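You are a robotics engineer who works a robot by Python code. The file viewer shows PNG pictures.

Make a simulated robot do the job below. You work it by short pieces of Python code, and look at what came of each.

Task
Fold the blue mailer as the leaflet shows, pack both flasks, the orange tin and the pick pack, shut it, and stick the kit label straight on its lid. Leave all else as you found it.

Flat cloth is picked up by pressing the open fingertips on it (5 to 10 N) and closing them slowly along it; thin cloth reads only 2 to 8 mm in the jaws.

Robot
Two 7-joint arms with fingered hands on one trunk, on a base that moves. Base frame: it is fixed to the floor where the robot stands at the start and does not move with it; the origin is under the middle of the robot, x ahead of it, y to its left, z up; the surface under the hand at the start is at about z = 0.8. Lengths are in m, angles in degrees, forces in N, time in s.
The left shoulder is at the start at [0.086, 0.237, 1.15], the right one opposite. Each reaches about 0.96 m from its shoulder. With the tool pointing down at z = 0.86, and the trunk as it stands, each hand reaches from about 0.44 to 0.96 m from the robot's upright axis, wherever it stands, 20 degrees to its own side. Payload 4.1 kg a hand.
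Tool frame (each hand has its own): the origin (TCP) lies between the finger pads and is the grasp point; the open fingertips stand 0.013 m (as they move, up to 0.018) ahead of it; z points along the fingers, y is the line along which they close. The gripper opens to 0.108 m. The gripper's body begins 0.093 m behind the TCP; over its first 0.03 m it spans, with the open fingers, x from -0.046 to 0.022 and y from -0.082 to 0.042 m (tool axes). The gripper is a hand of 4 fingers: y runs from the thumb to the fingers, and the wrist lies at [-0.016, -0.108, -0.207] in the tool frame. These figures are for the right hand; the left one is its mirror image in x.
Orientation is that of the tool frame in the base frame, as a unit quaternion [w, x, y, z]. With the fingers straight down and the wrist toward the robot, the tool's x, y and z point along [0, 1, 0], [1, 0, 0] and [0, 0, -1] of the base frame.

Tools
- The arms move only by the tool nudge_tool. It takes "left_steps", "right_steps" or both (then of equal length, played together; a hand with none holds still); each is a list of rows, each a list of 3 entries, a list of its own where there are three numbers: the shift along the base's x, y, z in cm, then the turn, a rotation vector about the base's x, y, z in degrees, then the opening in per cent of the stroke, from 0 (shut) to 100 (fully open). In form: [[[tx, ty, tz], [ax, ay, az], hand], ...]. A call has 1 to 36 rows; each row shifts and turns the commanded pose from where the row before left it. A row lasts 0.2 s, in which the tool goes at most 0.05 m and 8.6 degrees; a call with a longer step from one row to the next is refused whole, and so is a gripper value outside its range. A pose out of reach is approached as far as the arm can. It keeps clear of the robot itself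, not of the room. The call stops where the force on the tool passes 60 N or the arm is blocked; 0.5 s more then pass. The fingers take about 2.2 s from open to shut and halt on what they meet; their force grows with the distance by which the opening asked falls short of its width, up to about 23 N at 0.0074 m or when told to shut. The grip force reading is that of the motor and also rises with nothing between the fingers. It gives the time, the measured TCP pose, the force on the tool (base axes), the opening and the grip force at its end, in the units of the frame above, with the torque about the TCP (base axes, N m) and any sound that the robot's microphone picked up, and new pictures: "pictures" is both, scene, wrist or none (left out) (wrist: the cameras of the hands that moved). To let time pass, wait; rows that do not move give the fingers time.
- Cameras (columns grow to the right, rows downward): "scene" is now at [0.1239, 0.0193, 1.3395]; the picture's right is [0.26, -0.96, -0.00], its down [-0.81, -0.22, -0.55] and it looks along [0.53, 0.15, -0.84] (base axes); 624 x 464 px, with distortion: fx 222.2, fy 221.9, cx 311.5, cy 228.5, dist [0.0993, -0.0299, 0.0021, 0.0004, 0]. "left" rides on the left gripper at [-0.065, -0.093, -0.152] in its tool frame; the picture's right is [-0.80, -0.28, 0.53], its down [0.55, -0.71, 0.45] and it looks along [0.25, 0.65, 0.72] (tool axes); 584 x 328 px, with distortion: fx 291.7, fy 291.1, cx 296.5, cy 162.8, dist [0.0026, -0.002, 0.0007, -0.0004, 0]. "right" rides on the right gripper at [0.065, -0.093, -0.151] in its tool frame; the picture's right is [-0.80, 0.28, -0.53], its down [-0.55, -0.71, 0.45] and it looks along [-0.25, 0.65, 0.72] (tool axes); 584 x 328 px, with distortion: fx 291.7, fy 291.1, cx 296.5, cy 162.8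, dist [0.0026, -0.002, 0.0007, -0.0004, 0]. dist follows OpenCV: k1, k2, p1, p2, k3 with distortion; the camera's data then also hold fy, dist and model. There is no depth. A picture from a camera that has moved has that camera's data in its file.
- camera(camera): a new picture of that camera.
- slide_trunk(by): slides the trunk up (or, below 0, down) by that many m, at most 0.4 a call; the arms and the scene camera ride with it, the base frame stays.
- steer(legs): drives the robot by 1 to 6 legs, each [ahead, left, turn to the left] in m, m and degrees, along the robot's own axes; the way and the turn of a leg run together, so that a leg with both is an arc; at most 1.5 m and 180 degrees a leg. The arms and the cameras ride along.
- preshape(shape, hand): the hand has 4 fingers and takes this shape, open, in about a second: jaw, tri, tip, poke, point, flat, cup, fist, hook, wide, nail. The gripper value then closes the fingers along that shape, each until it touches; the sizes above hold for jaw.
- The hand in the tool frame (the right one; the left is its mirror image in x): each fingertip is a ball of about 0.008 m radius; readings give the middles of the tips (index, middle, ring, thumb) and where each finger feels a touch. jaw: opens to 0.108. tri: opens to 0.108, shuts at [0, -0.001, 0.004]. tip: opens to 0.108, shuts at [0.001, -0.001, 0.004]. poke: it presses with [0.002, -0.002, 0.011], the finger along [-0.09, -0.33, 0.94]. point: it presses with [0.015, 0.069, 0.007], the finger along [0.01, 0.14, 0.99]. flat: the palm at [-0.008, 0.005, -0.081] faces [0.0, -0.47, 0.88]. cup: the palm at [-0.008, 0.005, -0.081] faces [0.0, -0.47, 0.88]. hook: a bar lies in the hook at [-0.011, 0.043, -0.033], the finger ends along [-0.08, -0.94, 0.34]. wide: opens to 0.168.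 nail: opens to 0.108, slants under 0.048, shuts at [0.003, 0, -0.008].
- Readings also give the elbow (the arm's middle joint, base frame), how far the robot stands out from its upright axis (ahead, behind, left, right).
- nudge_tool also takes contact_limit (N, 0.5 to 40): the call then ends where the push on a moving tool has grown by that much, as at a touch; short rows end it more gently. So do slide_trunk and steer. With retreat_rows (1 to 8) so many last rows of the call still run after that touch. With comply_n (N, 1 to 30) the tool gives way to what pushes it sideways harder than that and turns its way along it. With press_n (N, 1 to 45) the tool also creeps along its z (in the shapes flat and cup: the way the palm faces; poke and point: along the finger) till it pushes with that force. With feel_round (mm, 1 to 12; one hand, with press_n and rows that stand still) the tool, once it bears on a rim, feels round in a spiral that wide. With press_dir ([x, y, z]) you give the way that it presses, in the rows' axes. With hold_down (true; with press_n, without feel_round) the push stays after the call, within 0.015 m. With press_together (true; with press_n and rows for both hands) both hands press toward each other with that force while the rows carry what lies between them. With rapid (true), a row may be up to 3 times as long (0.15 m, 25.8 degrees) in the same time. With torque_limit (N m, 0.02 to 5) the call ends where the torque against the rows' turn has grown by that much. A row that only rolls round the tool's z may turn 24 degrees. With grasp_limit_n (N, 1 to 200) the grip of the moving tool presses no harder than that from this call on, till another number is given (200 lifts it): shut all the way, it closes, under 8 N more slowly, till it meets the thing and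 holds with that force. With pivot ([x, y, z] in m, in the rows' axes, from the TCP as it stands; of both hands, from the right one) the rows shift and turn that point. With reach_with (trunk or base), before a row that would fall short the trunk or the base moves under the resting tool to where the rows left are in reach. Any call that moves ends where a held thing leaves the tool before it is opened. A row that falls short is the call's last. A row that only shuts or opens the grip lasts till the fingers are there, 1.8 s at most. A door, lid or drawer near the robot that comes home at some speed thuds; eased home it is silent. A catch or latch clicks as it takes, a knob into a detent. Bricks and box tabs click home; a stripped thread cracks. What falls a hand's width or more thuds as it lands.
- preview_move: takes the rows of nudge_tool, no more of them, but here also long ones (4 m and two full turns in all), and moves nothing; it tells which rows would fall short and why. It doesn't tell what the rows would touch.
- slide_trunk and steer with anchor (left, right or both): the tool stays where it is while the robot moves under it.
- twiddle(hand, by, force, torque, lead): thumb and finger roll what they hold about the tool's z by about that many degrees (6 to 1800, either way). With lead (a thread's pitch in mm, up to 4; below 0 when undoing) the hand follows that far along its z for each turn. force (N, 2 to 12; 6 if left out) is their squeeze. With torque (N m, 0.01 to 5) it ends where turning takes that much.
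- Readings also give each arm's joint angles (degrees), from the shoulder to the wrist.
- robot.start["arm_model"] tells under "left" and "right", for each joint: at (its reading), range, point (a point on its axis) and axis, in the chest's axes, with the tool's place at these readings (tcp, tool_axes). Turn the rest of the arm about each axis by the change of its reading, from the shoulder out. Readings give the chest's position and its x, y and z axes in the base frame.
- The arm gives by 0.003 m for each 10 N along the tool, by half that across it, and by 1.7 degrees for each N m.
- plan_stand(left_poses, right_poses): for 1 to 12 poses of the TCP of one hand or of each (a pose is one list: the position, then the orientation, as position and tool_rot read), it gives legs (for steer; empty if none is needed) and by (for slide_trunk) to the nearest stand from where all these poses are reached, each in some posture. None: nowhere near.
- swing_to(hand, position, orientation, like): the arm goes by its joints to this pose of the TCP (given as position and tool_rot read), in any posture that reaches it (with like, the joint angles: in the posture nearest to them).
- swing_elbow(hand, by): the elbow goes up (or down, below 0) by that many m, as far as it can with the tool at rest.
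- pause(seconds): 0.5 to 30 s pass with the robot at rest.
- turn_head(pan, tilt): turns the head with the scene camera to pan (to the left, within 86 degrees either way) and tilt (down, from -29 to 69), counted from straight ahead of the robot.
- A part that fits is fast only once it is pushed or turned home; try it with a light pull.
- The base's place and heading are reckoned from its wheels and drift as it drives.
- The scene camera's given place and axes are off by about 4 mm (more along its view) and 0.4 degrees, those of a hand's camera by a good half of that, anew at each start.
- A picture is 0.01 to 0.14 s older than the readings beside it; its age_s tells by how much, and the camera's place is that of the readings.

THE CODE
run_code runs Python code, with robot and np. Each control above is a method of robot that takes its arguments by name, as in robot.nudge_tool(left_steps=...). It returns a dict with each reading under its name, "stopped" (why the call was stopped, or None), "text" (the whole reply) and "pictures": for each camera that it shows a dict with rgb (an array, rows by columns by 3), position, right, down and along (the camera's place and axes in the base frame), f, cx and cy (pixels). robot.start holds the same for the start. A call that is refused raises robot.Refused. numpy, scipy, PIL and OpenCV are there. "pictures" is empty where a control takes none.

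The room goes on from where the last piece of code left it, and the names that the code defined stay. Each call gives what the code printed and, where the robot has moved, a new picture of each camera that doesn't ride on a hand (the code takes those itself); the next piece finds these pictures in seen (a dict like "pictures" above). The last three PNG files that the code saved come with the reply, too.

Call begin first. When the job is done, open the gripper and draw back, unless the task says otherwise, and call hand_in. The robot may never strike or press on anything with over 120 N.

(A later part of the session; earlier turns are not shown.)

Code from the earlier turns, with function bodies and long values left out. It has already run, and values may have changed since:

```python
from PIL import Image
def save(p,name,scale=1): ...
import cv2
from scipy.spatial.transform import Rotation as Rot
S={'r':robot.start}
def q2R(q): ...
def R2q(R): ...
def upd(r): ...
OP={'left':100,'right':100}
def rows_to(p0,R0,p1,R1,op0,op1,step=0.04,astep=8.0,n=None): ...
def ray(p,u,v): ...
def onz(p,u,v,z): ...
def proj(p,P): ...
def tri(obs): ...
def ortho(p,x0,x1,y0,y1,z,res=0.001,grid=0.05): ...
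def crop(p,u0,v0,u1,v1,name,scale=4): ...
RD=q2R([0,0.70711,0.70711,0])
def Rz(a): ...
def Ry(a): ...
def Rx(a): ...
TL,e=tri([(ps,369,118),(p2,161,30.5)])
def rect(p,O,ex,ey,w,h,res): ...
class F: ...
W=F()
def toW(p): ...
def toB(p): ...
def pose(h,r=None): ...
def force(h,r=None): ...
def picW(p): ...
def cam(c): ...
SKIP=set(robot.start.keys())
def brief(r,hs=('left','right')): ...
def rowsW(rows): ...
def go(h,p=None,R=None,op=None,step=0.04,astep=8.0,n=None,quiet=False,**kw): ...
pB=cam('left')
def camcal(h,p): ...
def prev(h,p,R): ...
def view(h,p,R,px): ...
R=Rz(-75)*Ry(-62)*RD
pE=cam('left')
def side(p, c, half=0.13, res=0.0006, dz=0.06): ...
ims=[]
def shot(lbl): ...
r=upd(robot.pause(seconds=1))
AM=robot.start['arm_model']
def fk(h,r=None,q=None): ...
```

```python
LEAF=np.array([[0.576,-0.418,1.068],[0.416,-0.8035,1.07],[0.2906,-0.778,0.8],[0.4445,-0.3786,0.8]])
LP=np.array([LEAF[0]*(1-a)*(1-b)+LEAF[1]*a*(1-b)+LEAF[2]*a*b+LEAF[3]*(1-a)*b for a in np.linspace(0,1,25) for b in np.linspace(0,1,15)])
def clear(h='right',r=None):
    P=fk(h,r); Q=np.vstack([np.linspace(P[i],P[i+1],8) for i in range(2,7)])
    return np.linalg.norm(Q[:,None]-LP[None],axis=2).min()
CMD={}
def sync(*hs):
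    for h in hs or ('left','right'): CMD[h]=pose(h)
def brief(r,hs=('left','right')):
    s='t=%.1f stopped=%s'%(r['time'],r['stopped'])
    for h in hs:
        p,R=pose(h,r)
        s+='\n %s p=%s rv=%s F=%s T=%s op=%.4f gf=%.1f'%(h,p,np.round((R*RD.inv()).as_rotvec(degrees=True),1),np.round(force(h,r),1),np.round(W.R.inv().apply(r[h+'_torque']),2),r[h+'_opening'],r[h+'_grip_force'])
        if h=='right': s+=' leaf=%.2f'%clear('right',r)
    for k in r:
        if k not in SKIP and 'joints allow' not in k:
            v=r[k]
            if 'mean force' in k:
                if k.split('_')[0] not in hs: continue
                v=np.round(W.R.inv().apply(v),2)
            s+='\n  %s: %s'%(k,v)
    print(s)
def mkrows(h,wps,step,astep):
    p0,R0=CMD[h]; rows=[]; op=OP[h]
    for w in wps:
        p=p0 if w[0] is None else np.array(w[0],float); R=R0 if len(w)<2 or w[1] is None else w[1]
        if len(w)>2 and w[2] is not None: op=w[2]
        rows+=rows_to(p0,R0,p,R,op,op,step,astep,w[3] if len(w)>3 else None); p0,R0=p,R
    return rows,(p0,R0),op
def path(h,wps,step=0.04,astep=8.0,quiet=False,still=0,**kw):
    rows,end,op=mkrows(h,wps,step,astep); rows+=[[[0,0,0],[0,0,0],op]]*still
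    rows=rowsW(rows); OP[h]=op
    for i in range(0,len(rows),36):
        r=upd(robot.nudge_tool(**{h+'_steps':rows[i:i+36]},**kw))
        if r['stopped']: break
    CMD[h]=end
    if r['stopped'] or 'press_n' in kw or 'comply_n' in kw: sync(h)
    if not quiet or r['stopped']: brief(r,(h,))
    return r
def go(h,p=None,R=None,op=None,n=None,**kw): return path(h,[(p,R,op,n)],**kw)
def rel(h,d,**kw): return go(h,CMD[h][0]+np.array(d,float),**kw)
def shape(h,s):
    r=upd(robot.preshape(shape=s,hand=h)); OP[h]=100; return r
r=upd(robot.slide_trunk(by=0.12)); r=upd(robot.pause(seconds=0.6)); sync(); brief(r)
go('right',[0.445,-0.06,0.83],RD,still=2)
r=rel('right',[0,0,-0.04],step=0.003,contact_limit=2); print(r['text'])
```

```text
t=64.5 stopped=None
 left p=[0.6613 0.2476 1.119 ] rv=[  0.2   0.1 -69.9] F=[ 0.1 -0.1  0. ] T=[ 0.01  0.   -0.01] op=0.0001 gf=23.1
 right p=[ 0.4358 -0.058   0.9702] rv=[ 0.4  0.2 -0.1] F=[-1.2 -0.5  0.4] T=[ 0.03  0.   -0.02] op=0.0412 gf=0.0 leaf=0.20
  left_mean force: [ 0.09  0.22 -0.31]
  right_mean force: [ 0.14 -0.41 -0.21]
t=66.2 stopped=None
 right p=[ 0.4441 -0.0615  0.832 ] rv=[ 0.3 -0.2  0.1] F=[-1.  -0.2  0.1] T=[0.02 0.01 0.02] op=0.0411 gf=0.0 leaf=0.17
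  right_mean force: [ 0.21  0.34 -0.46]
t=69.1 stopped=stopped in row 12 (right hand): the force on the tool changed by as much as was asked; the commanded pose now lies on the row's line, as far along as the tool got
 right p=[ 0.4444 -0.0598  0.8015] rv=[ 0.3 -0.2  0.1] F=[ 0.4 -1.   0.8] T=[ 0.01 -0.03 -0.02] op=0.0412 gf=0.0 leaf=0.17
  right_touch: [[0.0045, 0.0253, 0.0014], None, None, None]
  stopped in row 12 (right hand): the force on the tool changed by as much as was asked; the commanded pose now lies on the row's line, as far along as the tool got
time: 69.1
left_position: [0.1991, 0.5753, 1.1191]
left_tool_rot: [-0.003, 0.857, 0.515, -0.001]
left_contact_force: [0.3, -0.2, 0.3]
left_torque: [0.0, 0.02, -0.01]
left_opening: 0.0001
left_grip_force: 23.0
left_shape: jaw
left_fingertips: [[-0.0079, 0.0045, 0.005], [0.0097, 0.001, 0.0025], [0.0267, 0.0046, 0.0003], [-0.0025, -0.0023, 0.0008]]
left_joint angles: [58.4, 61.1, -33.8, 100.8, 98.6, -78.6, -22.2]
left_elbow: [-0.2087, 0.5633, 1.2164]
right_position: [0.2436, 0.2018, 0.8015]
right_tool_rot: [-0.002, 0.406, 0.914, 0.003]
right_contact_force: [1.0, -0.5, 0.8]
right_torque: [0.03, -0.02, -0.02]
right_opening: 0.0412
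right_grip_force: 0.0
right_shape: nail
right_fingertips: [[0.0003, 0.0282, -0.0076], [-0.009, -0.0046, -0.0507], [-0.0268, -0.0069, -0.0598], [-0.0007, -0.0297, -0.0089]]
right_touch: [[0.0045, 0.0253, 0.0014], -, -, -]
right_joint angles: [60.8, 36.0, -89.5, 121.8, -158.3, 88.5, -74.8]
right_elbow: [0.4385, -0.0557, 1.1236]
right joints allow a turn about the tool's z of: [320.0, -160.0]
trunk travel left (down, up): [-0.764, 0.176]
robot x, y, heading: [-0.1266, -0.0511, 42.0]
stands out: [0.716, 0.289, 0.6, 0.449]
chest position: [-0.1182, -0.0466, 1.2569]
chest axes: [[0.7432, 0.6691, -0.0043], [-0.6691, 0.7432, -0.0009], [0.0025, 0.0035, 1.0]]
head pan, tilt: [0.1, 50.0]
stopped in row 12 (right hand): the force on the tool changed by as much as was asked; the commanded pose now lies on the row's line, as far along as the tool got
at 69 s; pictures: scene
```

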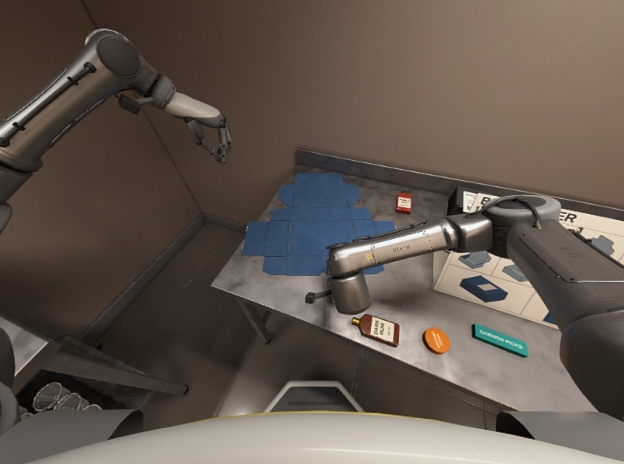

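```python
rel('right',[0,0,0.03],quiet=True)
RL=Rz(-70)*RD
go('left',[0.665,0.04,0.85],RL,quiet=True,grasp_limit_n=10)
go('left',[0.665,0.04,0.825],RL,quiet=True)
r=rel('left',[0,0,-0.02],step=0.003,contact_limit=2)
r=go('left',n=3,press_n=8,hold_down=True)
RT=Ry(-7)*RD
go('right',[0.485,-0.11,0.825],RT,quiet=True)
r=rel('right',[0,0,-0.03],step=0.003,contact_limit=2)
pl=cam('left'); save(pl,'r1.png',2); pr=cam('right'); save(pr,'r2.png',2)
```

```text
t=74.8 stopped=stopped in row 5 (left hand): the force on the tool changed by as much as was asked; the commanded pose now lies on the row's line, as far along as the tool got
 left p=[0.6642 0.0393 0.8169] rv=[  0.2   0.1 -70. ] F=[ 0.1 -0.1  1.1] T=[ 0.03  0.   -0.02] op=0.0001 gf=9.8
  stopped in row 5 (left hand): the force on the tool changed by as much as was asked; the commanded pose now lies on the row's line, as far along as the tool got
t=75.9 stopped=None
 left p=[0.6638 0.0384 0.8157] rv=[  0.1   0.  -70. ] F=[-1.6 -1.   8.3] T=[-0.08  0.07  0.  ] op=0.0001 gf=9.7
  left_mean force: [-1.04 -0.02  6.44]
  left_still pressing with: 8
t=79.8 stopped=stopped in row 9 (right hand): the force on the tool changed by as much as was asked; the commanded pose now lies on the row's line, as far along as the tool got
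 right p=[ 0.4845 -0.1106  0.8038] rv=[-0.2 -7.   0. ] F=[ 0.5 -0.6  0. ] T=[-0.02 -0.01  0.02] op=0.0410 gf=0.1 leaf=0.18
  left_still pressing with: 8
  stopped in row 9 (right hand): the force on the tool changed by as much as was asked; the commanded pose now lies on the row's line, as far along as the tool got
at 80 s; pictures: scene, r1.png, r2.png
```

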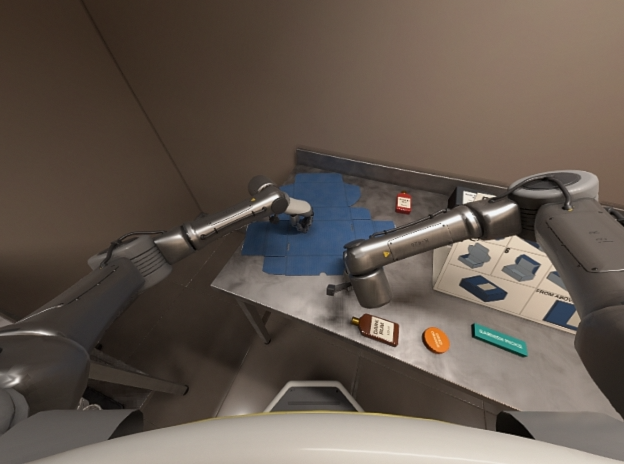

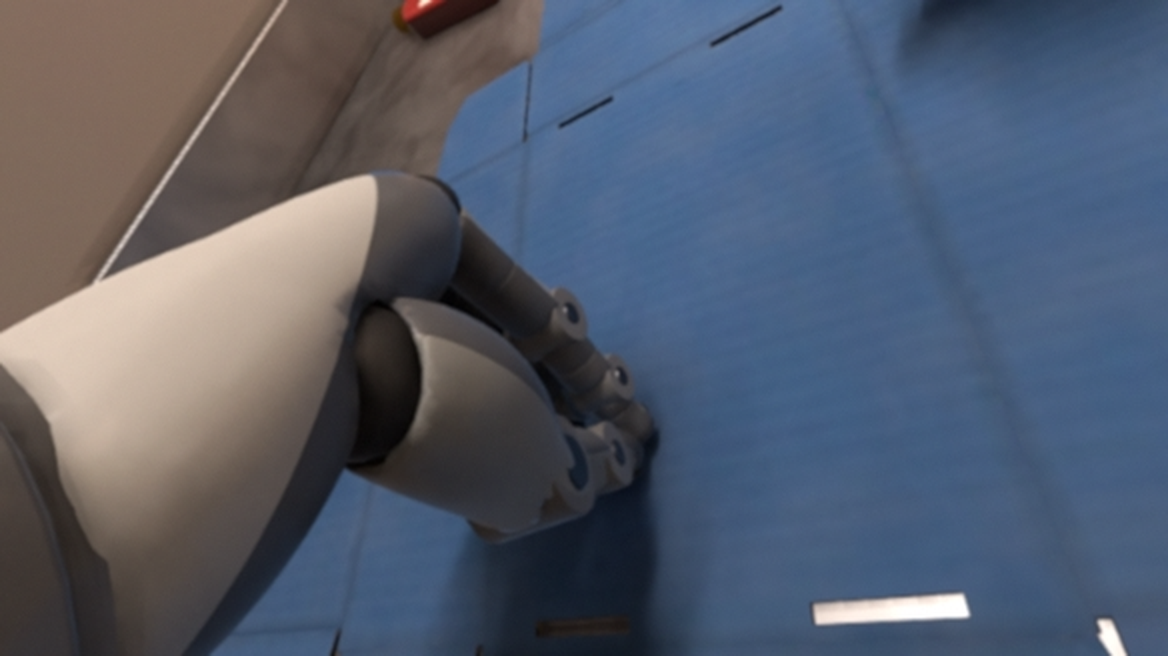

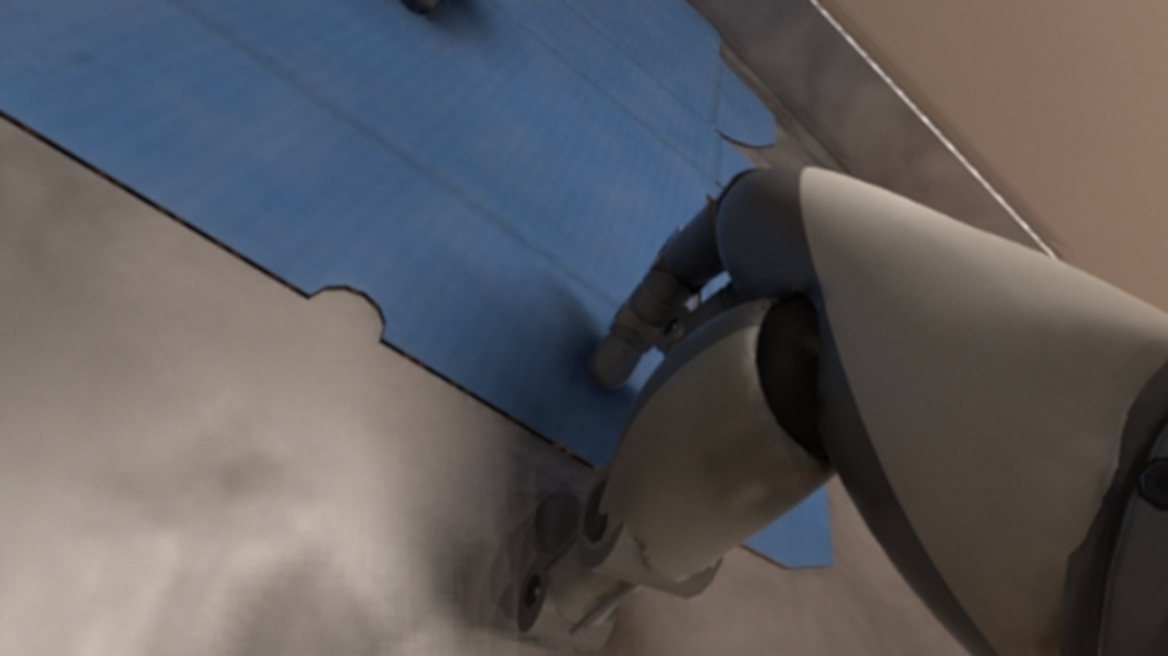

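```python
r=go('right',n=3,press_n=2,press_dir=[0,0,-1])
for i in range(4):
    r=rel('right',[0.008,0,0],step=0.002,press_n=2,press_dir=[0,0,-1])
    if force('right')[0]<-5: break
pr=cam('right'); save(pr,'r2.png',2)
```

```text
t=80.9 stopped=None
 right p=[ 0.4862 -0.1112  0.8035] rv=[-0.1 -6.8  0. ] F=[-0.1  0.8  3.5] T=[-0.01  0.05  0.  ] op=0.0412 gf=0.1 leaf=0.18
  left_still pressing with: 8
  right_mean force: [ 0.19 -0.01  2.01]
  right_touch: [None, None, None, [0.0042, -0.0249, -0.0001]]
t=82.4 stopped=None
 right p=[ 0.4936 -0.1102  0.8047] rv=[-0.1 -6.9 -0.1] F=[-0.3 -0.6  1.4] T=[0.   0.06 0.  ] op=0.0414 gf=0.0 leaf=0.18
  left_still pressing with: 8
  right_touch: [None, None, None, [0.0035, -0.0263, 0.002]]
t=83.7 stopped=None
 right p=[ 0.5006 -0.1098  0.8031] rv=[-0.1 -6.9 -0.1] F=[-0.8 -0.4  1.6] T=[-0.02  0.06 -0.04] op=0.0407 gf=0.1 leaf=0.18
  left_still pressing with: 8
  right_touch: [None, None, None, [0.004, -0.0253, 0.0012]]
t=85.2 stopped=None
 right p=[ 0.5099 -0.111   0.8047] rv=[ 0.1 -6.9  0. ] F=[-2.3 -0.1  3.4] T=[-0.02  0.1   0.  ] op=0.0419 gf=0.0 leaf=0.18
  left_still pressing with: 8
  right_touch: [None, None, None, [0.0007, -0.0262, -0.0001]]
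t=86.7 stopped=None
 right p=[ 0.5165 -0.1107  0.8037] rv=[-0.3 -6.9  0.1] F=[-5.2 -1.7  2.4] T=[-0.02  0.03  0.03] op=0.0424 gf=0.1 leaf=0.17
  left_still pressing with: 8
  right_touch: [None, None, None, [-0.0054, -0.0252, -0.0006]]
at 87 s; pictures: scene, r2.png
```

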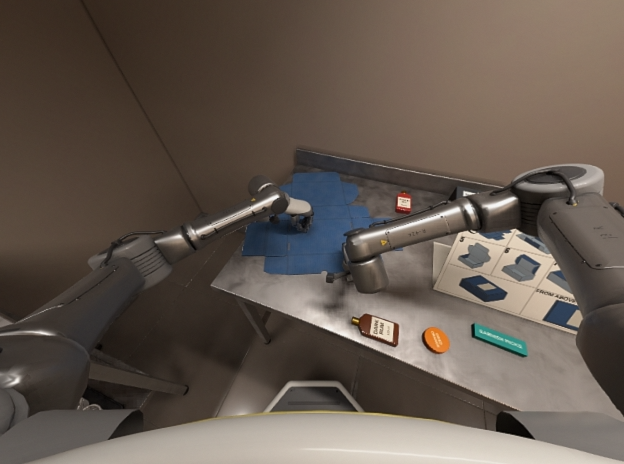

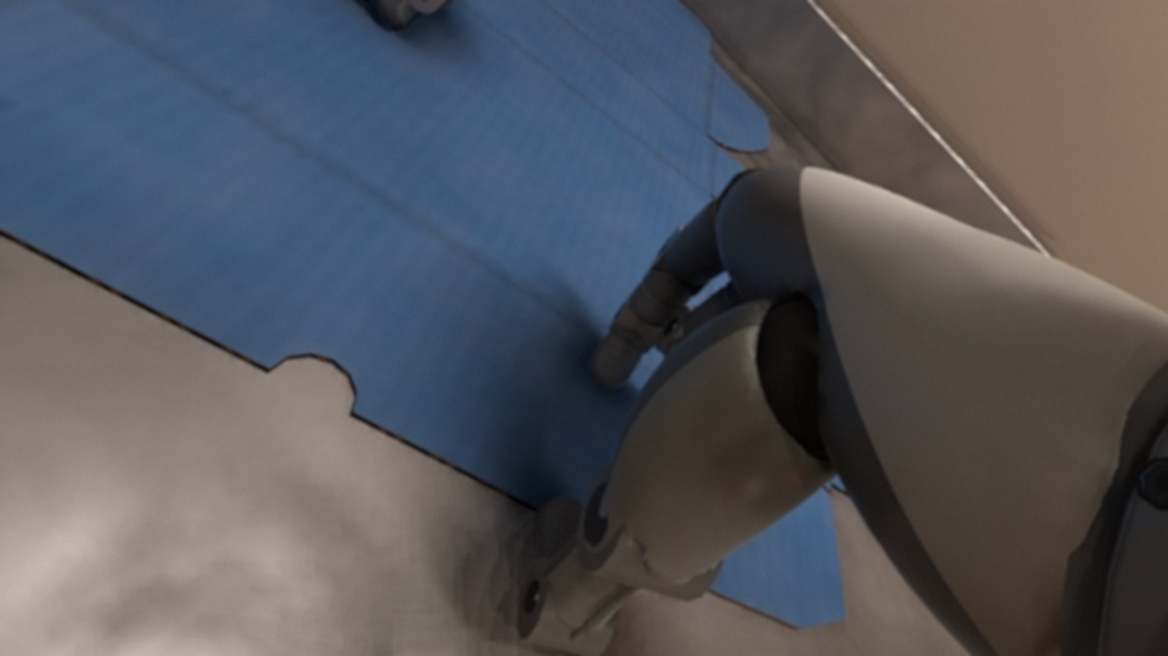

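```python
crop(pr,220,200,380,328,'r2.png',7)
print(onz(pr,1,116,0.802),onz(pr,134,184.5,0.802),onz(pr,177,207,0.802),onz(pr,265,252,0.802))
pl=cam('left')
Image.fromarray(ortho(pl,0.45,0.8,-0.3,0.15,0.802,res=0.0005,grid=0.05)).save('r1.png')
brief(upd(robot.pause(seconds=0.5)))
```

```text
[0.4818 0.0365 0.802 ] [ 0.4847 -0.023   0.802 ] [ 0.4856 -0.0459  0.802 ] [ 0.4884 -0.0995  0.802 ]
t=87.3 stopped=None
 left p=[0.6662 0.0387 0.8163] rv=[  0.3  -0.1 -69.9] F=[2.7 0.8 6.6] T=[-0.04  0.02  0.02] op=0.0001 gf=9.9
 right p=[ 0.5167 -0.1106  0.8035] rv=[-0.3 -6.9  0.1] F=[-4.2 -1.8  1.3] T=[-0.01  0.01  0.03] op=0.0416 gf=0.0 leaf=0.17
  left_mean force: [1.99 0.86 7.28]
  left_still pressing with: 8
  right_mean force: [-4.37 -1.94  1.07]
  right_touch: [None, None, None, [-0.0052, -0.024, -0.0011]]
at 87 s; pictures: scene, r2.png, r1.png
```

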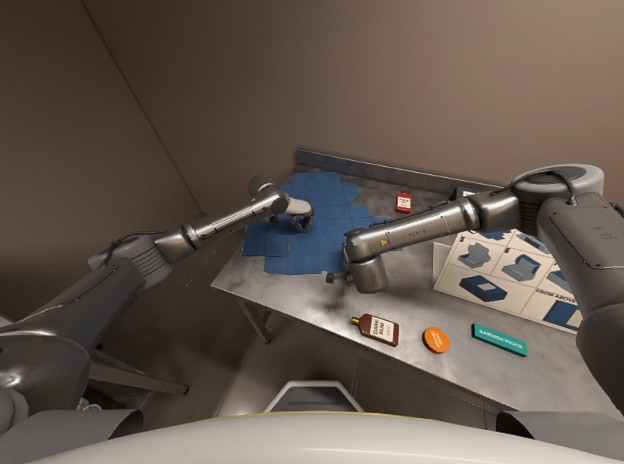

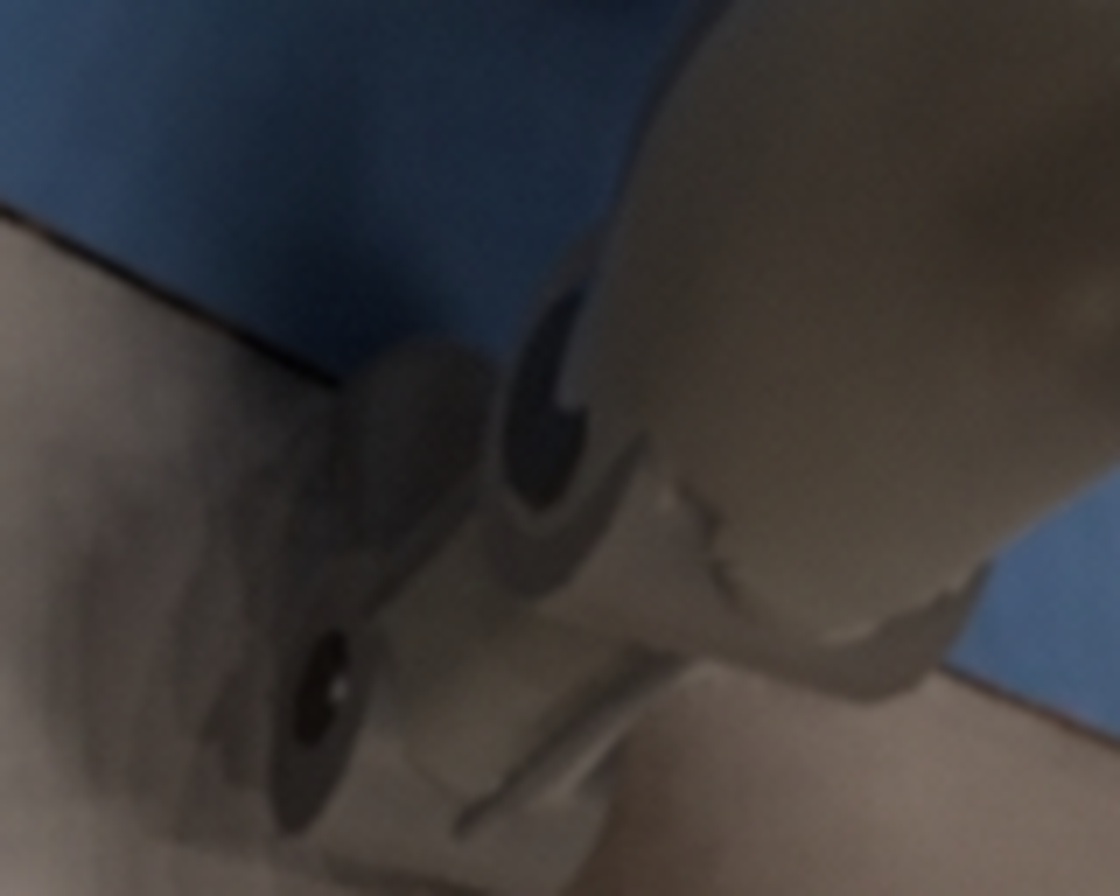

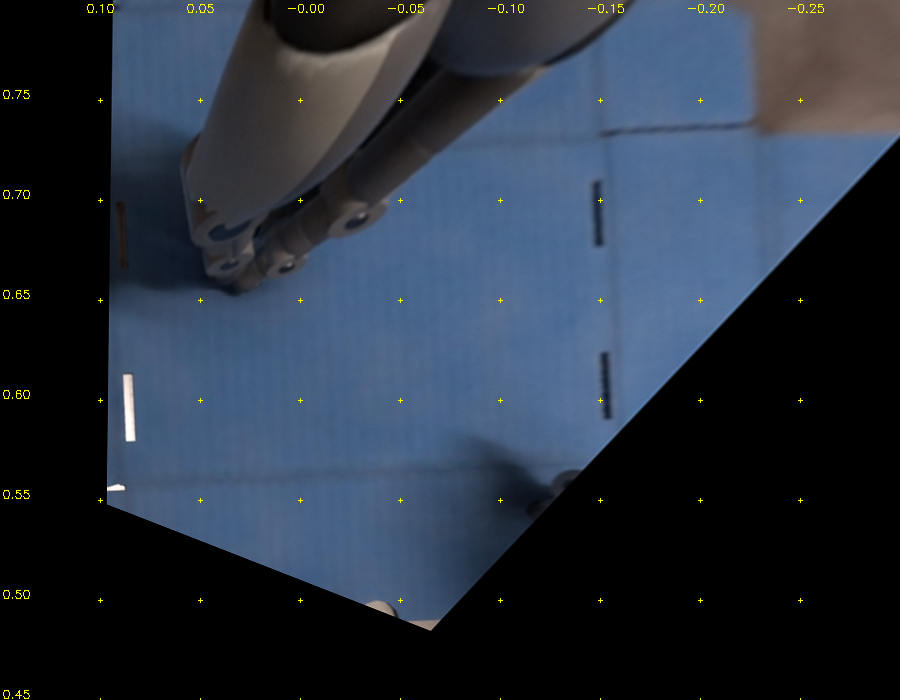

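```python
for i in range(3):
    r=rel('right',[0.0006*(i+1),0,0.004],step=0.002,still=2)
pr=cam('right'); save(pr,'r2.png',2)
print(onz(pr,1,116,0.802))
```

```text
t=88.8 stopped=None
 right p=[ 0.5178 -0.1102  0.8068] rv=[-0.2 -7.   0.1] F=[-1.9  0.1 -0.2] T=[ 0.02  0.02 -0.01] op=0.0406 gf=0.2 leaf=0.17
  left_still pressing with: 8
  right_mean force: [-2.09 -0.63 -0.87]
  right_touch: [None, None, None, [-0.0057, -0.0228, 0.0001]]
t=90.3 stopped=None
 right p=[ 0.5194 -0.1092  0.812 ] rv=[-0.1 -6.9 -0.1] F=[-0.8  0.7 -0.4] T=[-0.04  0.02  0.02] op=0.0412 gf=0.0 leaf=0.17
  left_still pressing with: 8
  right_mean force: [ 0.09 -0.05 -0.39]
t=91.8 stopped=None
 right p=[ 0.5217 -0.11    0.8161] rv=[-0.1 -6.9 -0.1] F=[-0.2  0.3 -0.7] T=[ 0.01 -0.02 -0.01] op=0.0412 gf=0.1 leaf=0.17
  left_still pressing with: 8
  right_mean force: [0.01 0.04 0.27]
[0.4934 0.0436 0.802 ]
at 92 s; pictures: scene, r2.png
```

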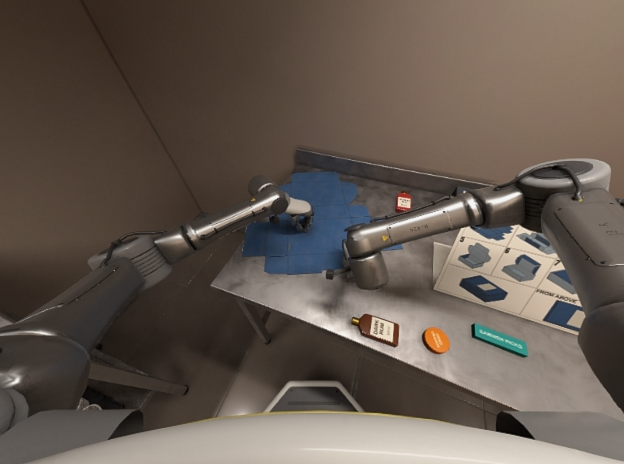

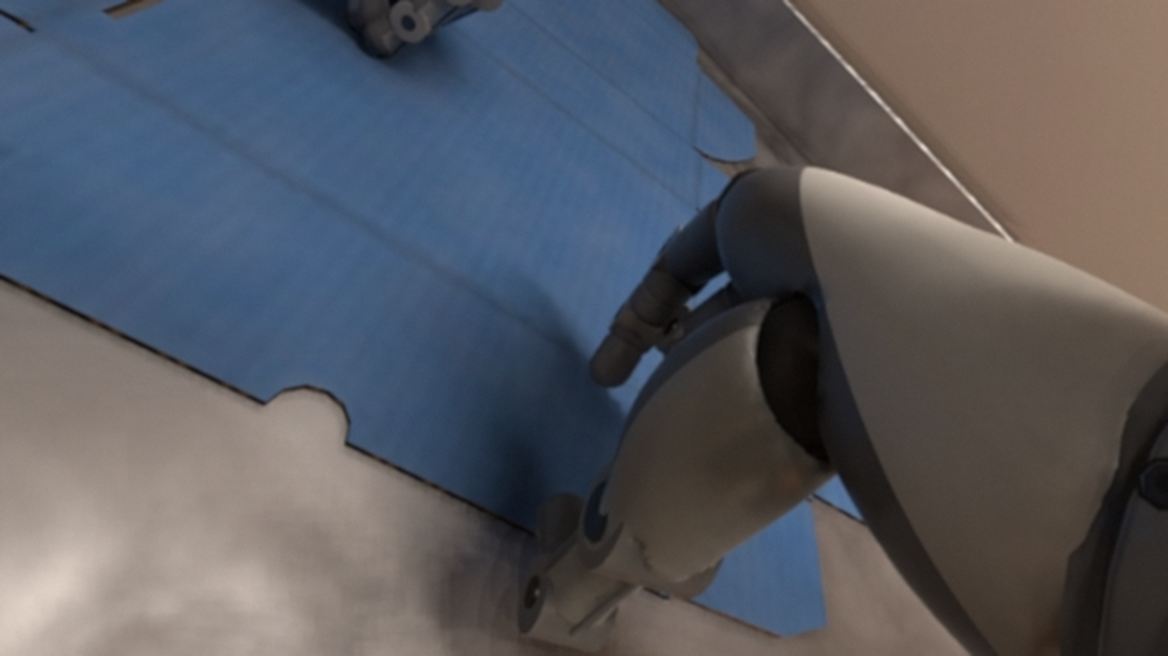

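```python
r=go('left',n=3,press_n=18,hold_down=True)
RT=Rx(12)*Ry(-4)*RD
go('right',[0.495,-0.08,0.82],RT,quiet=True)
r=rel('right',[0,0,-0.03],step=0.003,contact_limit=2,quiet=True)
PD=[0,0,-1]
r=go('right',n=3,press_n=4,press_dir=PD)
for i in range(5):
    r=rel('right',[0.006,0,0],step=0.002,press_n=4,press_dir=PD)
    if force('right')[0]<-7: break
pr=cam('right'); save(pr,'r2.png',2)
```

```text
t=92.9 stopped=None
 left p=[0.666  0.0365 0.8161] rv=[ -0.1  -0.4 -70. ] F=[-0.8 -0.  17.9] T=[-0.14  0.06  0.01] op=0.0001 gf=9.6
  left_mean force: [ 0.46  0.03 15.02]
  left_still pressing with: 18
  left_touch: [[-0.0059, 0.0038, 0.009], None, None, None]
t=95.9 stopped=stopped in row 8 (right hand): the force on the tool changed by as much as was asked; the commanded pose now lies on the row's line, as far along as the tool got
 right p=[ 0.4935 -0.0777  0.8023] rv=[13.  -3.9 -0.7] F=[ 0.5  0.1 -0.2] T=[ 0.01 -0.01  0.01] op=0.0412 gf=0.0 leaf=0.20
  left_still pressing with: 18
  left_touch: [[-0.0061, 0.0033, 0.0094], None, None, None]
  stopped in row 8 (right hand): the force on the tool changed by as much as was asked; the commanded pose now lies on the row's line, as far along as the tool got
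t=96.6 stopped=None
 right p=[ 0.4954 -0.0751  0.8027] rv=[13.  -3.9 -0.7] F=[-0.4  0.3  1.9] T=[-0.02  0.04  0.02] op=0.0412 gf=0.1 leaf=0.20
  left_still pressing with: 18
  left_touch: [[-0.0059, 0.0026, 0.0091], None, None, None]
  right_touch: [None, None, None, [-0.0054, -0.0224, -0.0008]]
  right hand out of reach, approached as far as the arm can: row 1 (row 1: joint 5 at its end (1 is at the shoulder); short by 0.0 m and 0.0 degrees)
t=97.3 stopped=None
 right p=[ 0.4954 -0.0751  0.8031] rv=[13.  -3.8 -0.7] F=[ 0.6 -0.1  1.7] T=[-0.02  0.05  0.01] op=0.0408 gf=0.1 leaf=0.20
  left_still pressing with: 18
  left_touch: [[-0.005, 0.0031, 0.0092], None, None, None]
  right_touch: [None, None, None, [-0.0058, -0.0242, -0.0007]]
  right hand out of reach, approached as far as the arm can: row 1 (row 1: joint 5 at its end (1 is at the shoulder); short by 0.001 m and 0.0 degrees)
t=98.0 stopped=None
 right p=[ 0.4954 -0.0751  0.8031] rv=[13.  -3.8 -0.7] F=[0.9 0.1 1.6] T=[-0.03  0.09 -0.03] op=0.0408 gf=0.1 leaf=0.20
  left_still pressing with: 18
  left_touch: [[-0.0061, 0.0034, 0.0092], None, None, None]
  right_touch: [None, None, None, [-0.0059, -0.0238, 0.0]]
  right hand out of reach, approached as far as the arm can: row 1 (row 1: joint 5 at its end (1 is at the shoulder); short by 0.001 m and 0.0 degrees)
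t=98.7 stopped=None
 right p=[ 0.4956 -0.0751  0.8029] rv=[13.  -3.8 -0.7] F=[1.  0.2 0.7] T=[-0.    0.04  0.  ] op=0.0417 gf=0.1 leaf=0.20
  left_still pressing with: 18
  left_touch: [[-0.0062, 0.0022, 0.0086], None, None, None]
  right_touch: [None, None, None, [-0.0065, -0.0243, -0.0001]]
  right hand out of reach, approached as far as the arm can: row 1 (row 1: joint 5 at its end (1 is at the shoulder); short by 0.001 m and 0.0 degrees)
t=99.4 stopped=None
 right p=[ 0.4954 -0.0751  0.8028] rv=[13.  -3.8 -0.7] F=[0.8 0.3 1.1] T=[-0.01  0.05  0.01] op=0.0422 gf=0.1 leaf=0.20
  left_still pressing with: 18
  left_touch: [[-0.0057, 0.0028, 0.0091], None, None, None]
  right_touch: [None, None, None, [-0.0066, -0.0243, -0.0004]]
  right hand out of reach, approached as far as the arm can: row 1 (row 1: joint 5 at its end (1 is at the shoulder); short by 0.002 m and 0.0 degrees)
t=100.1 stopped=None
 right p=[ 0.4949 -0.0757  0.803 ] rv=[13.  -3.8 -0.7] F=[-1.1  0.   2.6] T=[ 0.01  0.03 -0.03] op=0.0414 gf=0.0 leaf=0.20
  left_still pressing with: 18
  left_touch: [[-0.0054, 0.003, 0.0082], None, None, None]
  right_touch: [None, None, None, [-0.0063, -0.0247, 0.0002]]
  right hand out of reach, approached as far as the arm can: row 1 (row 1: joint 5 at its end (1 is at the shoulder); short by 0.001 m and 0.0 degrees)
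at 100 s; pictures: scene, r2.png
```

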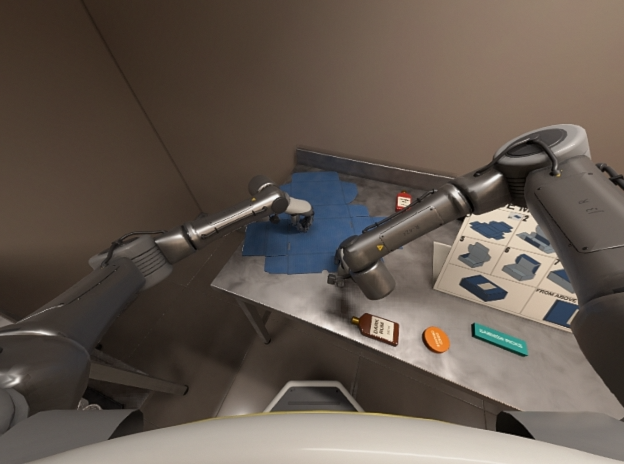

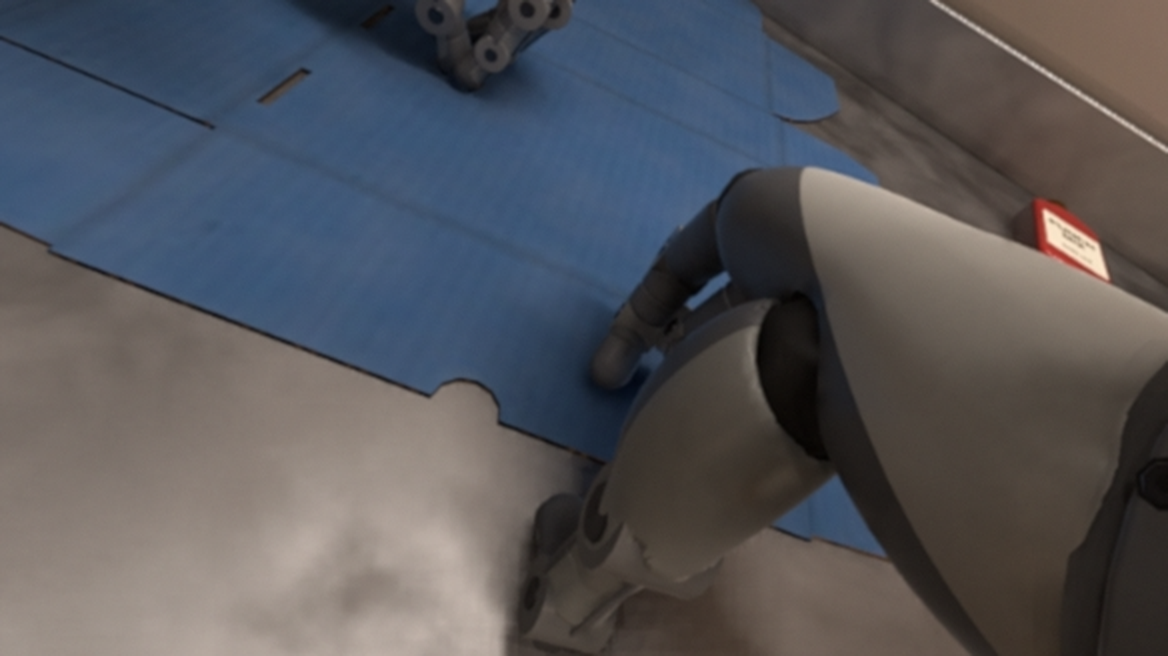

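```python
print(S['r']['right_joint angles'],fk('right')[3])
rel('right',[0,0,0.01],quiet=True)
r=upd(robot.swing_elbow(hand='right',by=-0.05)); print(r['right_joint angles'],fk('right')[3],clear()); sync('right')
RT=Rx(9)*Ry(-4)*RD
go('right',[0.50,-0.085,0.812],RT,quiet=True)
r=rel('right',[0,0,-0.02],step=0.003,contact_limit=2,quiet=True)
print(r['right_joint angles'])
r=go('right',n=3,press_n=4,press_dir=PD)
for i in range(4):
    r=rel('right',[0.006,0,0],step=0.002,press_n=4,press_dir=PD)
    if force('right')[0]<-7 or 'out of reach' in r['text']: break
pr=cam('right'); save(pr,'r2.png',2)
```

```text
[78.6, 38.2, -111.1, 119.7, -164.3, 67.7, -46.4] [ 0.4507 -0.3672  1.2255]
[70.2, 43.4, -99.4, 121.1, -163.2, 69.5, -58.9] [ 0.4267 -0.4116  1.1887] 0.17748830464727192
t=104.9 stopped=stopped in row 6 (right hand): the force on the tool changed by as much as was asked; the commanded pose now lies on the row's line, as far along as the tool got
 right p=[ 0.4985 -0.0846  0.8028] rv=[ 9.2 -3.8 -0.1] F=[0.1 1.7 0.1] T=[-0.01  0.01  0.01] op=0.0414 gf=0.1 leaf=0.18
  left_still pressing with: 18
  left_touch: [[-0.0061, 0.0032, 0.0094], None, None, None]
  stopped in row 6 (right hand): the force on the tool changed by as much as was asked; the commanded pose now lies on the row's line, as far along as the tool got
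[70.9, 42.4, -100.7, 119.3, -161.9, 70.4, -61.2]
t=106.0 stopped=None
 right p=[ 0.5005 -0.0853  0.8017] rv=[ 9.2 -3.8 -0.1] F=[0.1 0.6 3.2] T=[0.02 0.04 0.04] op=0.0416 gf=0.1 leaf=0.18
  left_still pressing with: 18
  left_touch: [[-0.0061, 0.0026, 0.0086], None, None, None]
  right_mean force: [-0.01 -0.1   3.35]
  right_touch: [[-0.0054, 0.0255, -0.0002], None, None, [-0.0062, -0.0242, -0.0004]]
t=107.3 stopped=None
 right p=[ 0.5039 -0.0848  0.8013] rv=[ 9.  -3.6  0. ] F=[-1.5  1.1  3.8] T=[-0.04  0.08 -0.02] op=0.0410 gf=0.0 leaf=0.18
  left_still pressing with: 18
  left_touch: [[-0.0062, 0.0027, 0.0093], None, None, None]
  right_touch: [None, None, None, [-0.0058, -0.0246, 0.0002]]
t=108.6 stopped=None
 right p=[ 0.5101 -0.0842  0.8026] rv=[ 9.1 -3.7 -0.2] F=[-2.2 -0.3  5.3] T=[-0.05 -0.02  0.  ] op=0.0400 gf=0.2 leaf=0.17
  left_still pressing with: 18
  left_touch: [[-0.0065, 0.0027, 0.0089], None, None, None]
  right_touch: [[-0.0052, 0.0239, 0.0006], None, None, [-0.0059, -0.0234, -0.0002]]
t=109.9 stopped=None
 right p=[ 0.5167 -0.0849  0.8034] rv=[ 9.2 -3.7 -0.2] F=[-0.7  0.2  2.8] T=[ 0.01  0.02 -0.01] op=0.0428 gf=0.0 leaf=0.17
  left_still pressing with: 18
  left_touch: [[-0.0062, 0.0036, 0.0093], None, None, None]
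  right_touch: [[-0.0042, 0.0256, 0.0003], None, None, [-0.0066, -0.0238, -0.0004]]
t=111.2 stopped=None
 right p=[ 0.5208 -0.0844  0.8037] rv=[ 9.2 -3.4 -0.2] F=[-5.7  0.7  6.8] T=[-0.03  0.2  -0.01] op=0.0431 gf=0.0 leaf=0.17
  left_still pressing with: 18
  left_touch: [[-0.0066, 0.003, 0.009], None, None, None]
  right_touch: [None, None, None, [-0.0043, -0.0261, -0.001]]
at 111 s; pictures: scene, r2.png
```

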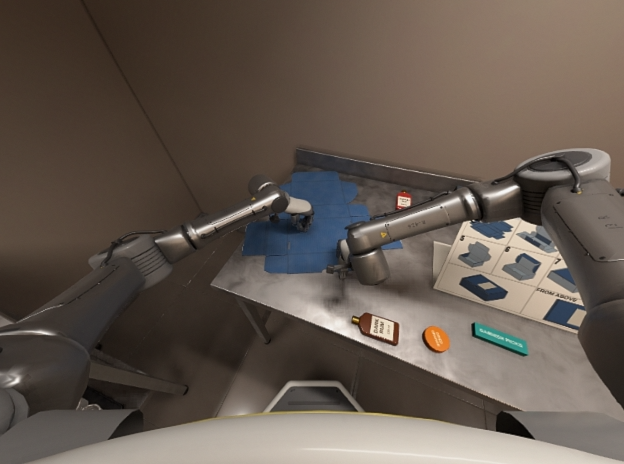

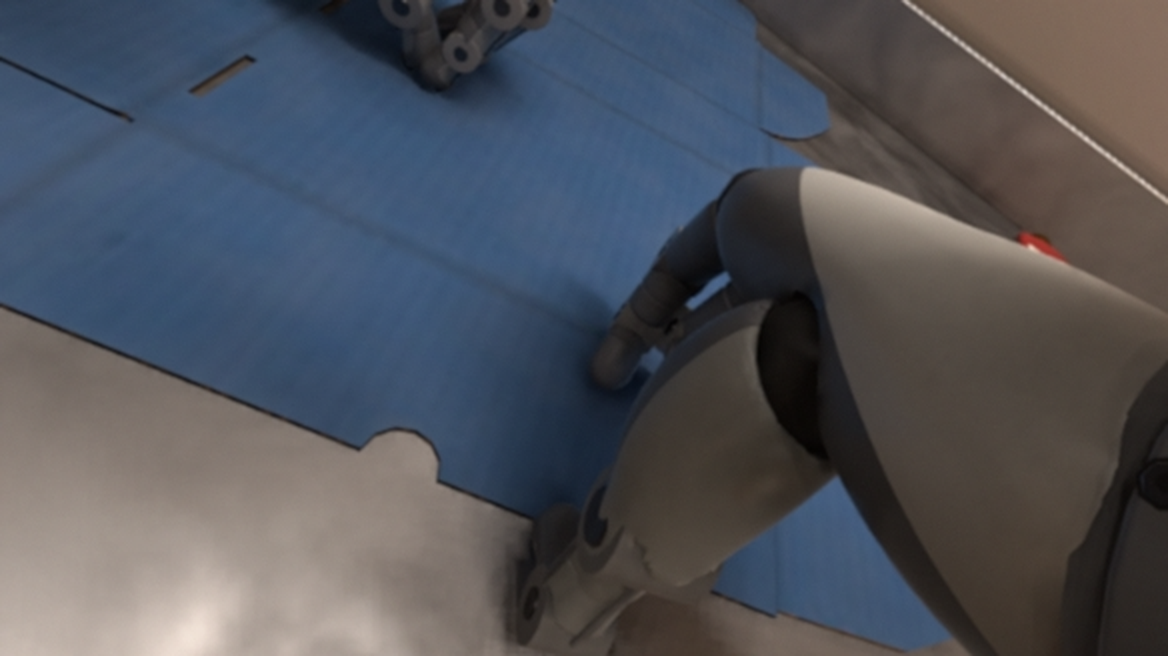

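```python
crop(pr,160,190,320,328,'r2.png',6)
print(onz(pr,1,152,0.802),onz(pr,180,223.5,0.802),onz(pr,219.5,240,0.802),onz(pr,264,258,0.802))
print(S['r']['right_fingertips'])
pl=cam('left')
Image.fromarray(ortho(pl,0.45,0.8,-0.3,0.15,0.802,res=0.0005,grid=0.05)).save('r1.png')
```

```text
[0.4833 0.0646 0.802 ] [ 0.489  -0.0245  0.802 ] [ 0.49   -0.0472  0.802 ] [ 0.4916 -0.074   0.802 ]
[[0.0013, 0.0278, -0.0082], [-0.009, -0.0046, -0.0507], [-0.0268, -0.0069, -0.0598], [-0.0026, -0.0316, -0.0082]]
at 111 s; pictures: r2.png, r1.png
```

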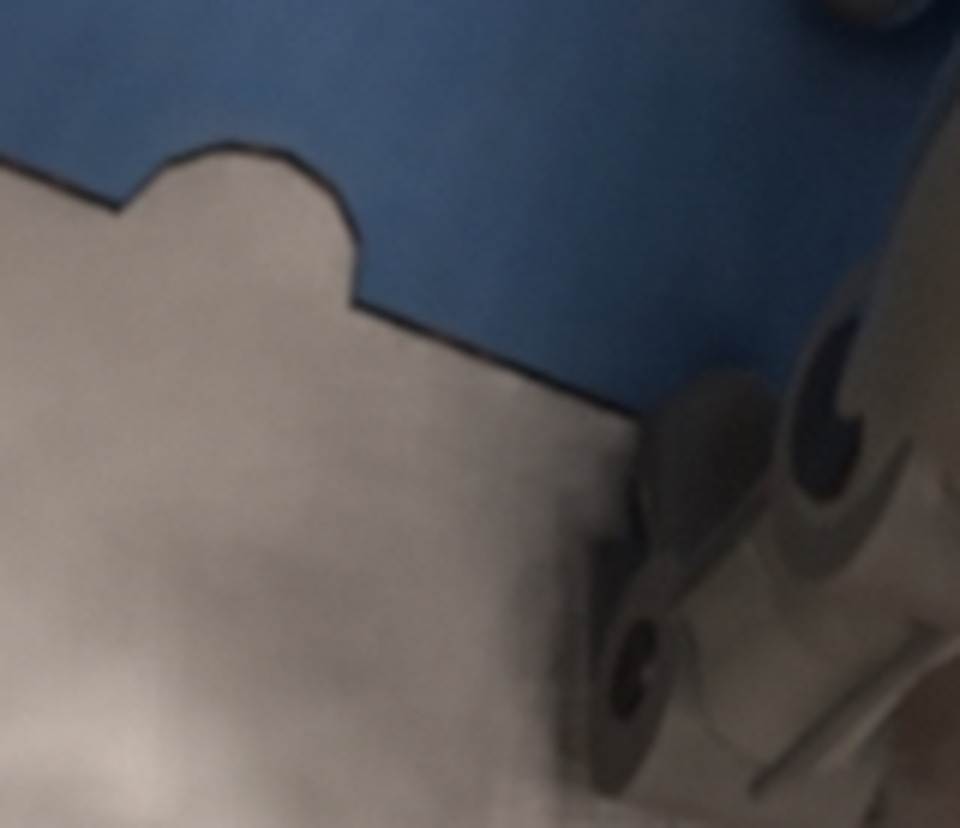

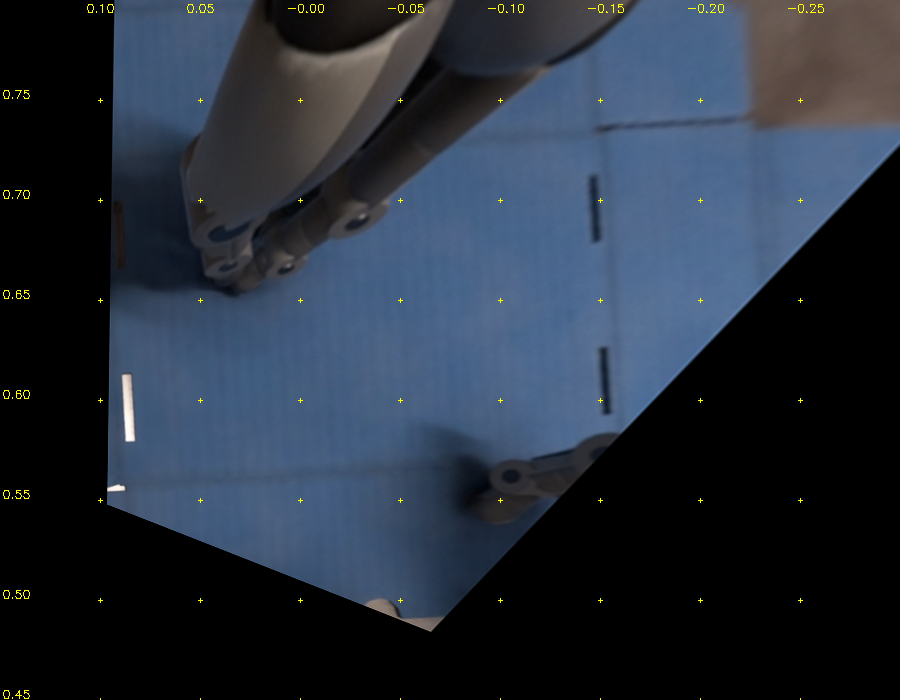

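```python
for i in range(4):
    r=rel('right',[0.001,0,0.002],step=0.002,still=3)
pr=cam('right'); save(pr,'r2.png',2)
```

```text
t=112.7 stopped=None
 right p=[ 0.5208 -0.0854  0.8032] rv=[ 9.1 -3.6  0. ] F=[-7.9 -1.3  1.8] T=[0.02 0.06 0.01] op=0.0417 gf=0.0 leaf=0.17
  left_still pressing with: 18
  left_touch: [[-0.0048, 0.0035, 0.0086], None, None, None]
  right_mean force: [-7.78 -2.81  1.6 ]
  right_touch: [None, None, None, [-0.005, -0.0256, -0.002]]
t=114.2 stopped=None
 right p=[ 0.5245 -0.0854  0.8041] rv=[ 9.  -3.6  0. ] F=[-7.8 -2.4 -0.3] T=[0.01 0.01 0.03] op=0.0402 gf=0.0 leaf=0.17
  left_still pressing with: 18
  left_touch: [[-0.0045, 0.0026, 0.0082], None, None, None]
  right_mean force: [-7.4  -2.78 -0.26]
  right_touch: [None, None, None, [-0.0058, -0.024, -0.0011]]
t=115.7 stopped=None
 right p=[ 0.5238 -0.0853  0.8059] rv=[ 9.  -3.6  0. ] F=[-6.5 -1.8 -0.3] T=[0.01 0.03 0.01] op=0.0409 gf=0.0 leaf=0.17
  left_still pressing with: 18
  left_touch: [[-0.005, 0.003, 0.0095], None, None, None]
  right_mean force: [-6.46 -2.46 -0.08]
  right_touch: [None, None, None, [-0.0066, -0.0241, -0.001]]
t=117.2 stopped=None
 right p=[ 0.5256 -0.0852  0.8078] rv=[ 9.  -3.6  0. ] F=[-7.7 -3.  -1.3] T=[ 0.03 -0.03 -0.01] op=0.0407 gf=0.0 leaf=0.17
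  left_still pressing with: 18
  left_touch: [[-0.0049, 0.0036, 0.0089], None, None, None]
  right_mean force: [-7.2  -1.82 -0.74]
  right_touch: [None, None, None, [-0.0067, -0.0246, 0.0002]]
at 117 s; pictures: scene, r2.png
```

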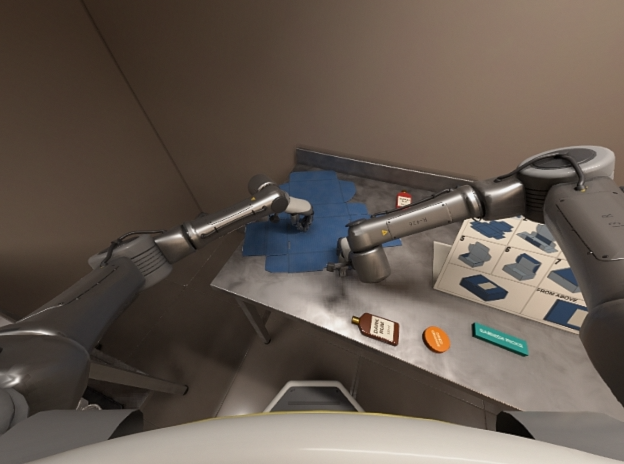

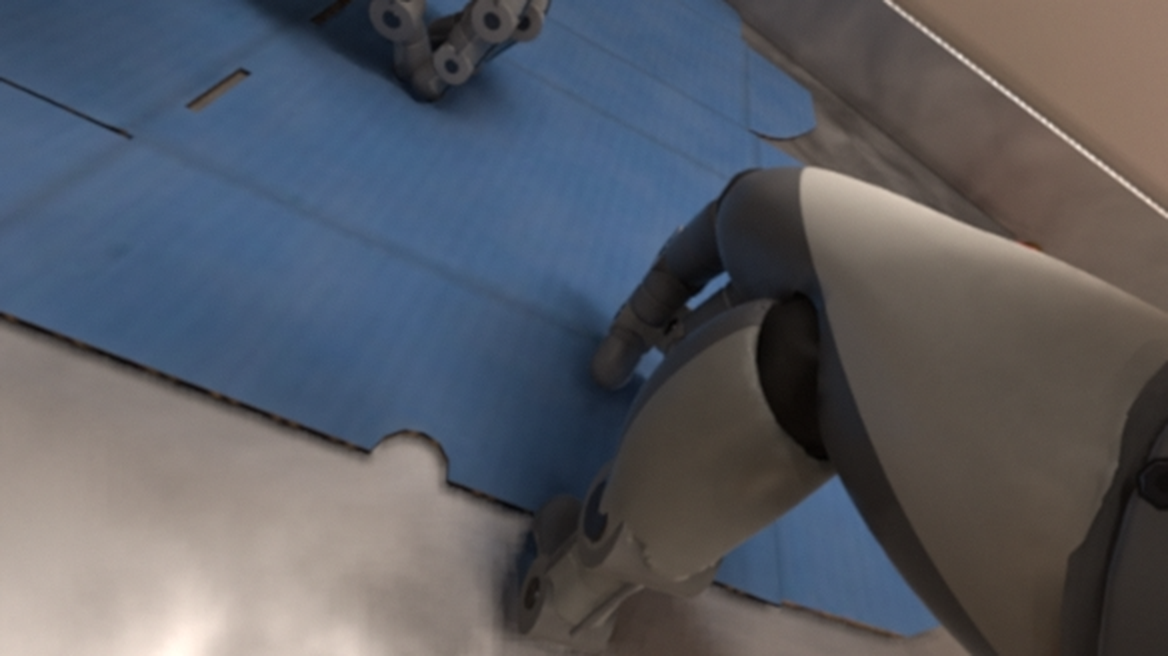

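```python
th0=np.radians(3); rho=0.0745; p0=CMD['right'][0].copy()
for k,th in enumerate(np.radians([10,17,24,31,38])):
    rr=rho-0.0003*(k+1)
    d=np.array([rho*np.cos(th0)-rr*np.cos(th),0,rr*np.sin(th)-rho*np.sin(th0)]); d[1]=d[0]*0.09
    r=go('right',p0+d,step=0.0025,still=2)
pr=cam('right'); save(pr,'r2.png',2)
pl=cam('left')
Image.fromarray(ortho(pl,0.45,0.8,-0.3,0.15,0.802,res=0.0005,grid=0.05)).save('r1.png')
```

```text
t=119.7 stopped=None
 right p=[ 0.5289 -0.0841  0.8189] rv=[ 9.2 -3.8 -0.1] F=[ 0.5 -0.5  0.6] T=[-0.02 -0.01 -0.03] op=0.0401 gf=0.1 leaf=0.18
  left_still pressing with: 18
  left_touch: [[-0.0058, 0.0031, 0.0094], None, None, None]
  right_mean force: [-2.05 -0.75 -0.21]
t=121.4 stopped=None
 right p=[ 0.5312 -0.0838  0.8284] rv=[ 9.2 -3.8 -0.1] F=[ 0.3  0.5 -0.8] T=[-0.02  0.03  0.01] op=0.0401 gf=0.0 leaf=0.18
  left_still pressing with: 18
  left_touch: [[-0.0048, 0.0039, 0.0095], None, None, None]
  right_mean force: [-0.22 -0.03 -0.18]
t=123.1 stopped=None
 right p=[ 0.5328 -0.0857  0.8352] rv=[ 9.2 -3.8 -0.1] F=[0.6 1.  0.3] T=[-0.01  0.01 -0.01] op=0.0401 gf=0.1 leaf=0.18
  left_still pressing with: 18
  left_touch: [[-0.0052, 0.0031, 0.0093], None, None, None]
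  right_mean force: [ 0.01 -0.08 -0.24]
t=124.8 stopped=None
 right p=[ 0.5389 -0.0857  0.8431] rv=[ 9.2 -3.8 -0.1] F=[-0.1 -0.   0.1] T=[-0.02  0.01 -0.01] op=0.0401 gf=0.0 leaf=0.19
  left_still pressing with: 18
  left_touch: [[-0.0046, 0.0032, 0.009], None, None, None]
  right_mean force: [ 0.07 -0.2   0.37]
t=126.5 stopped=None
 right p=[ 0.5438 -0.085   0.8504] rv=[ 9.2 -3.8 -0.1] F=[ 0.1  0.4 -0.3] T=[ 0.02  0.01 -0.02] op=0.0401 gf=0.1 leaf=0.19
  left_still pressing with: 18
  left_touch: [[-0.0053, 0.0027, 0.0082], None, None, None]
  right_mean force: [-0.1  -0.08 -0.35]
at 126 s; pictures: scene, r2.png, r1.png
```

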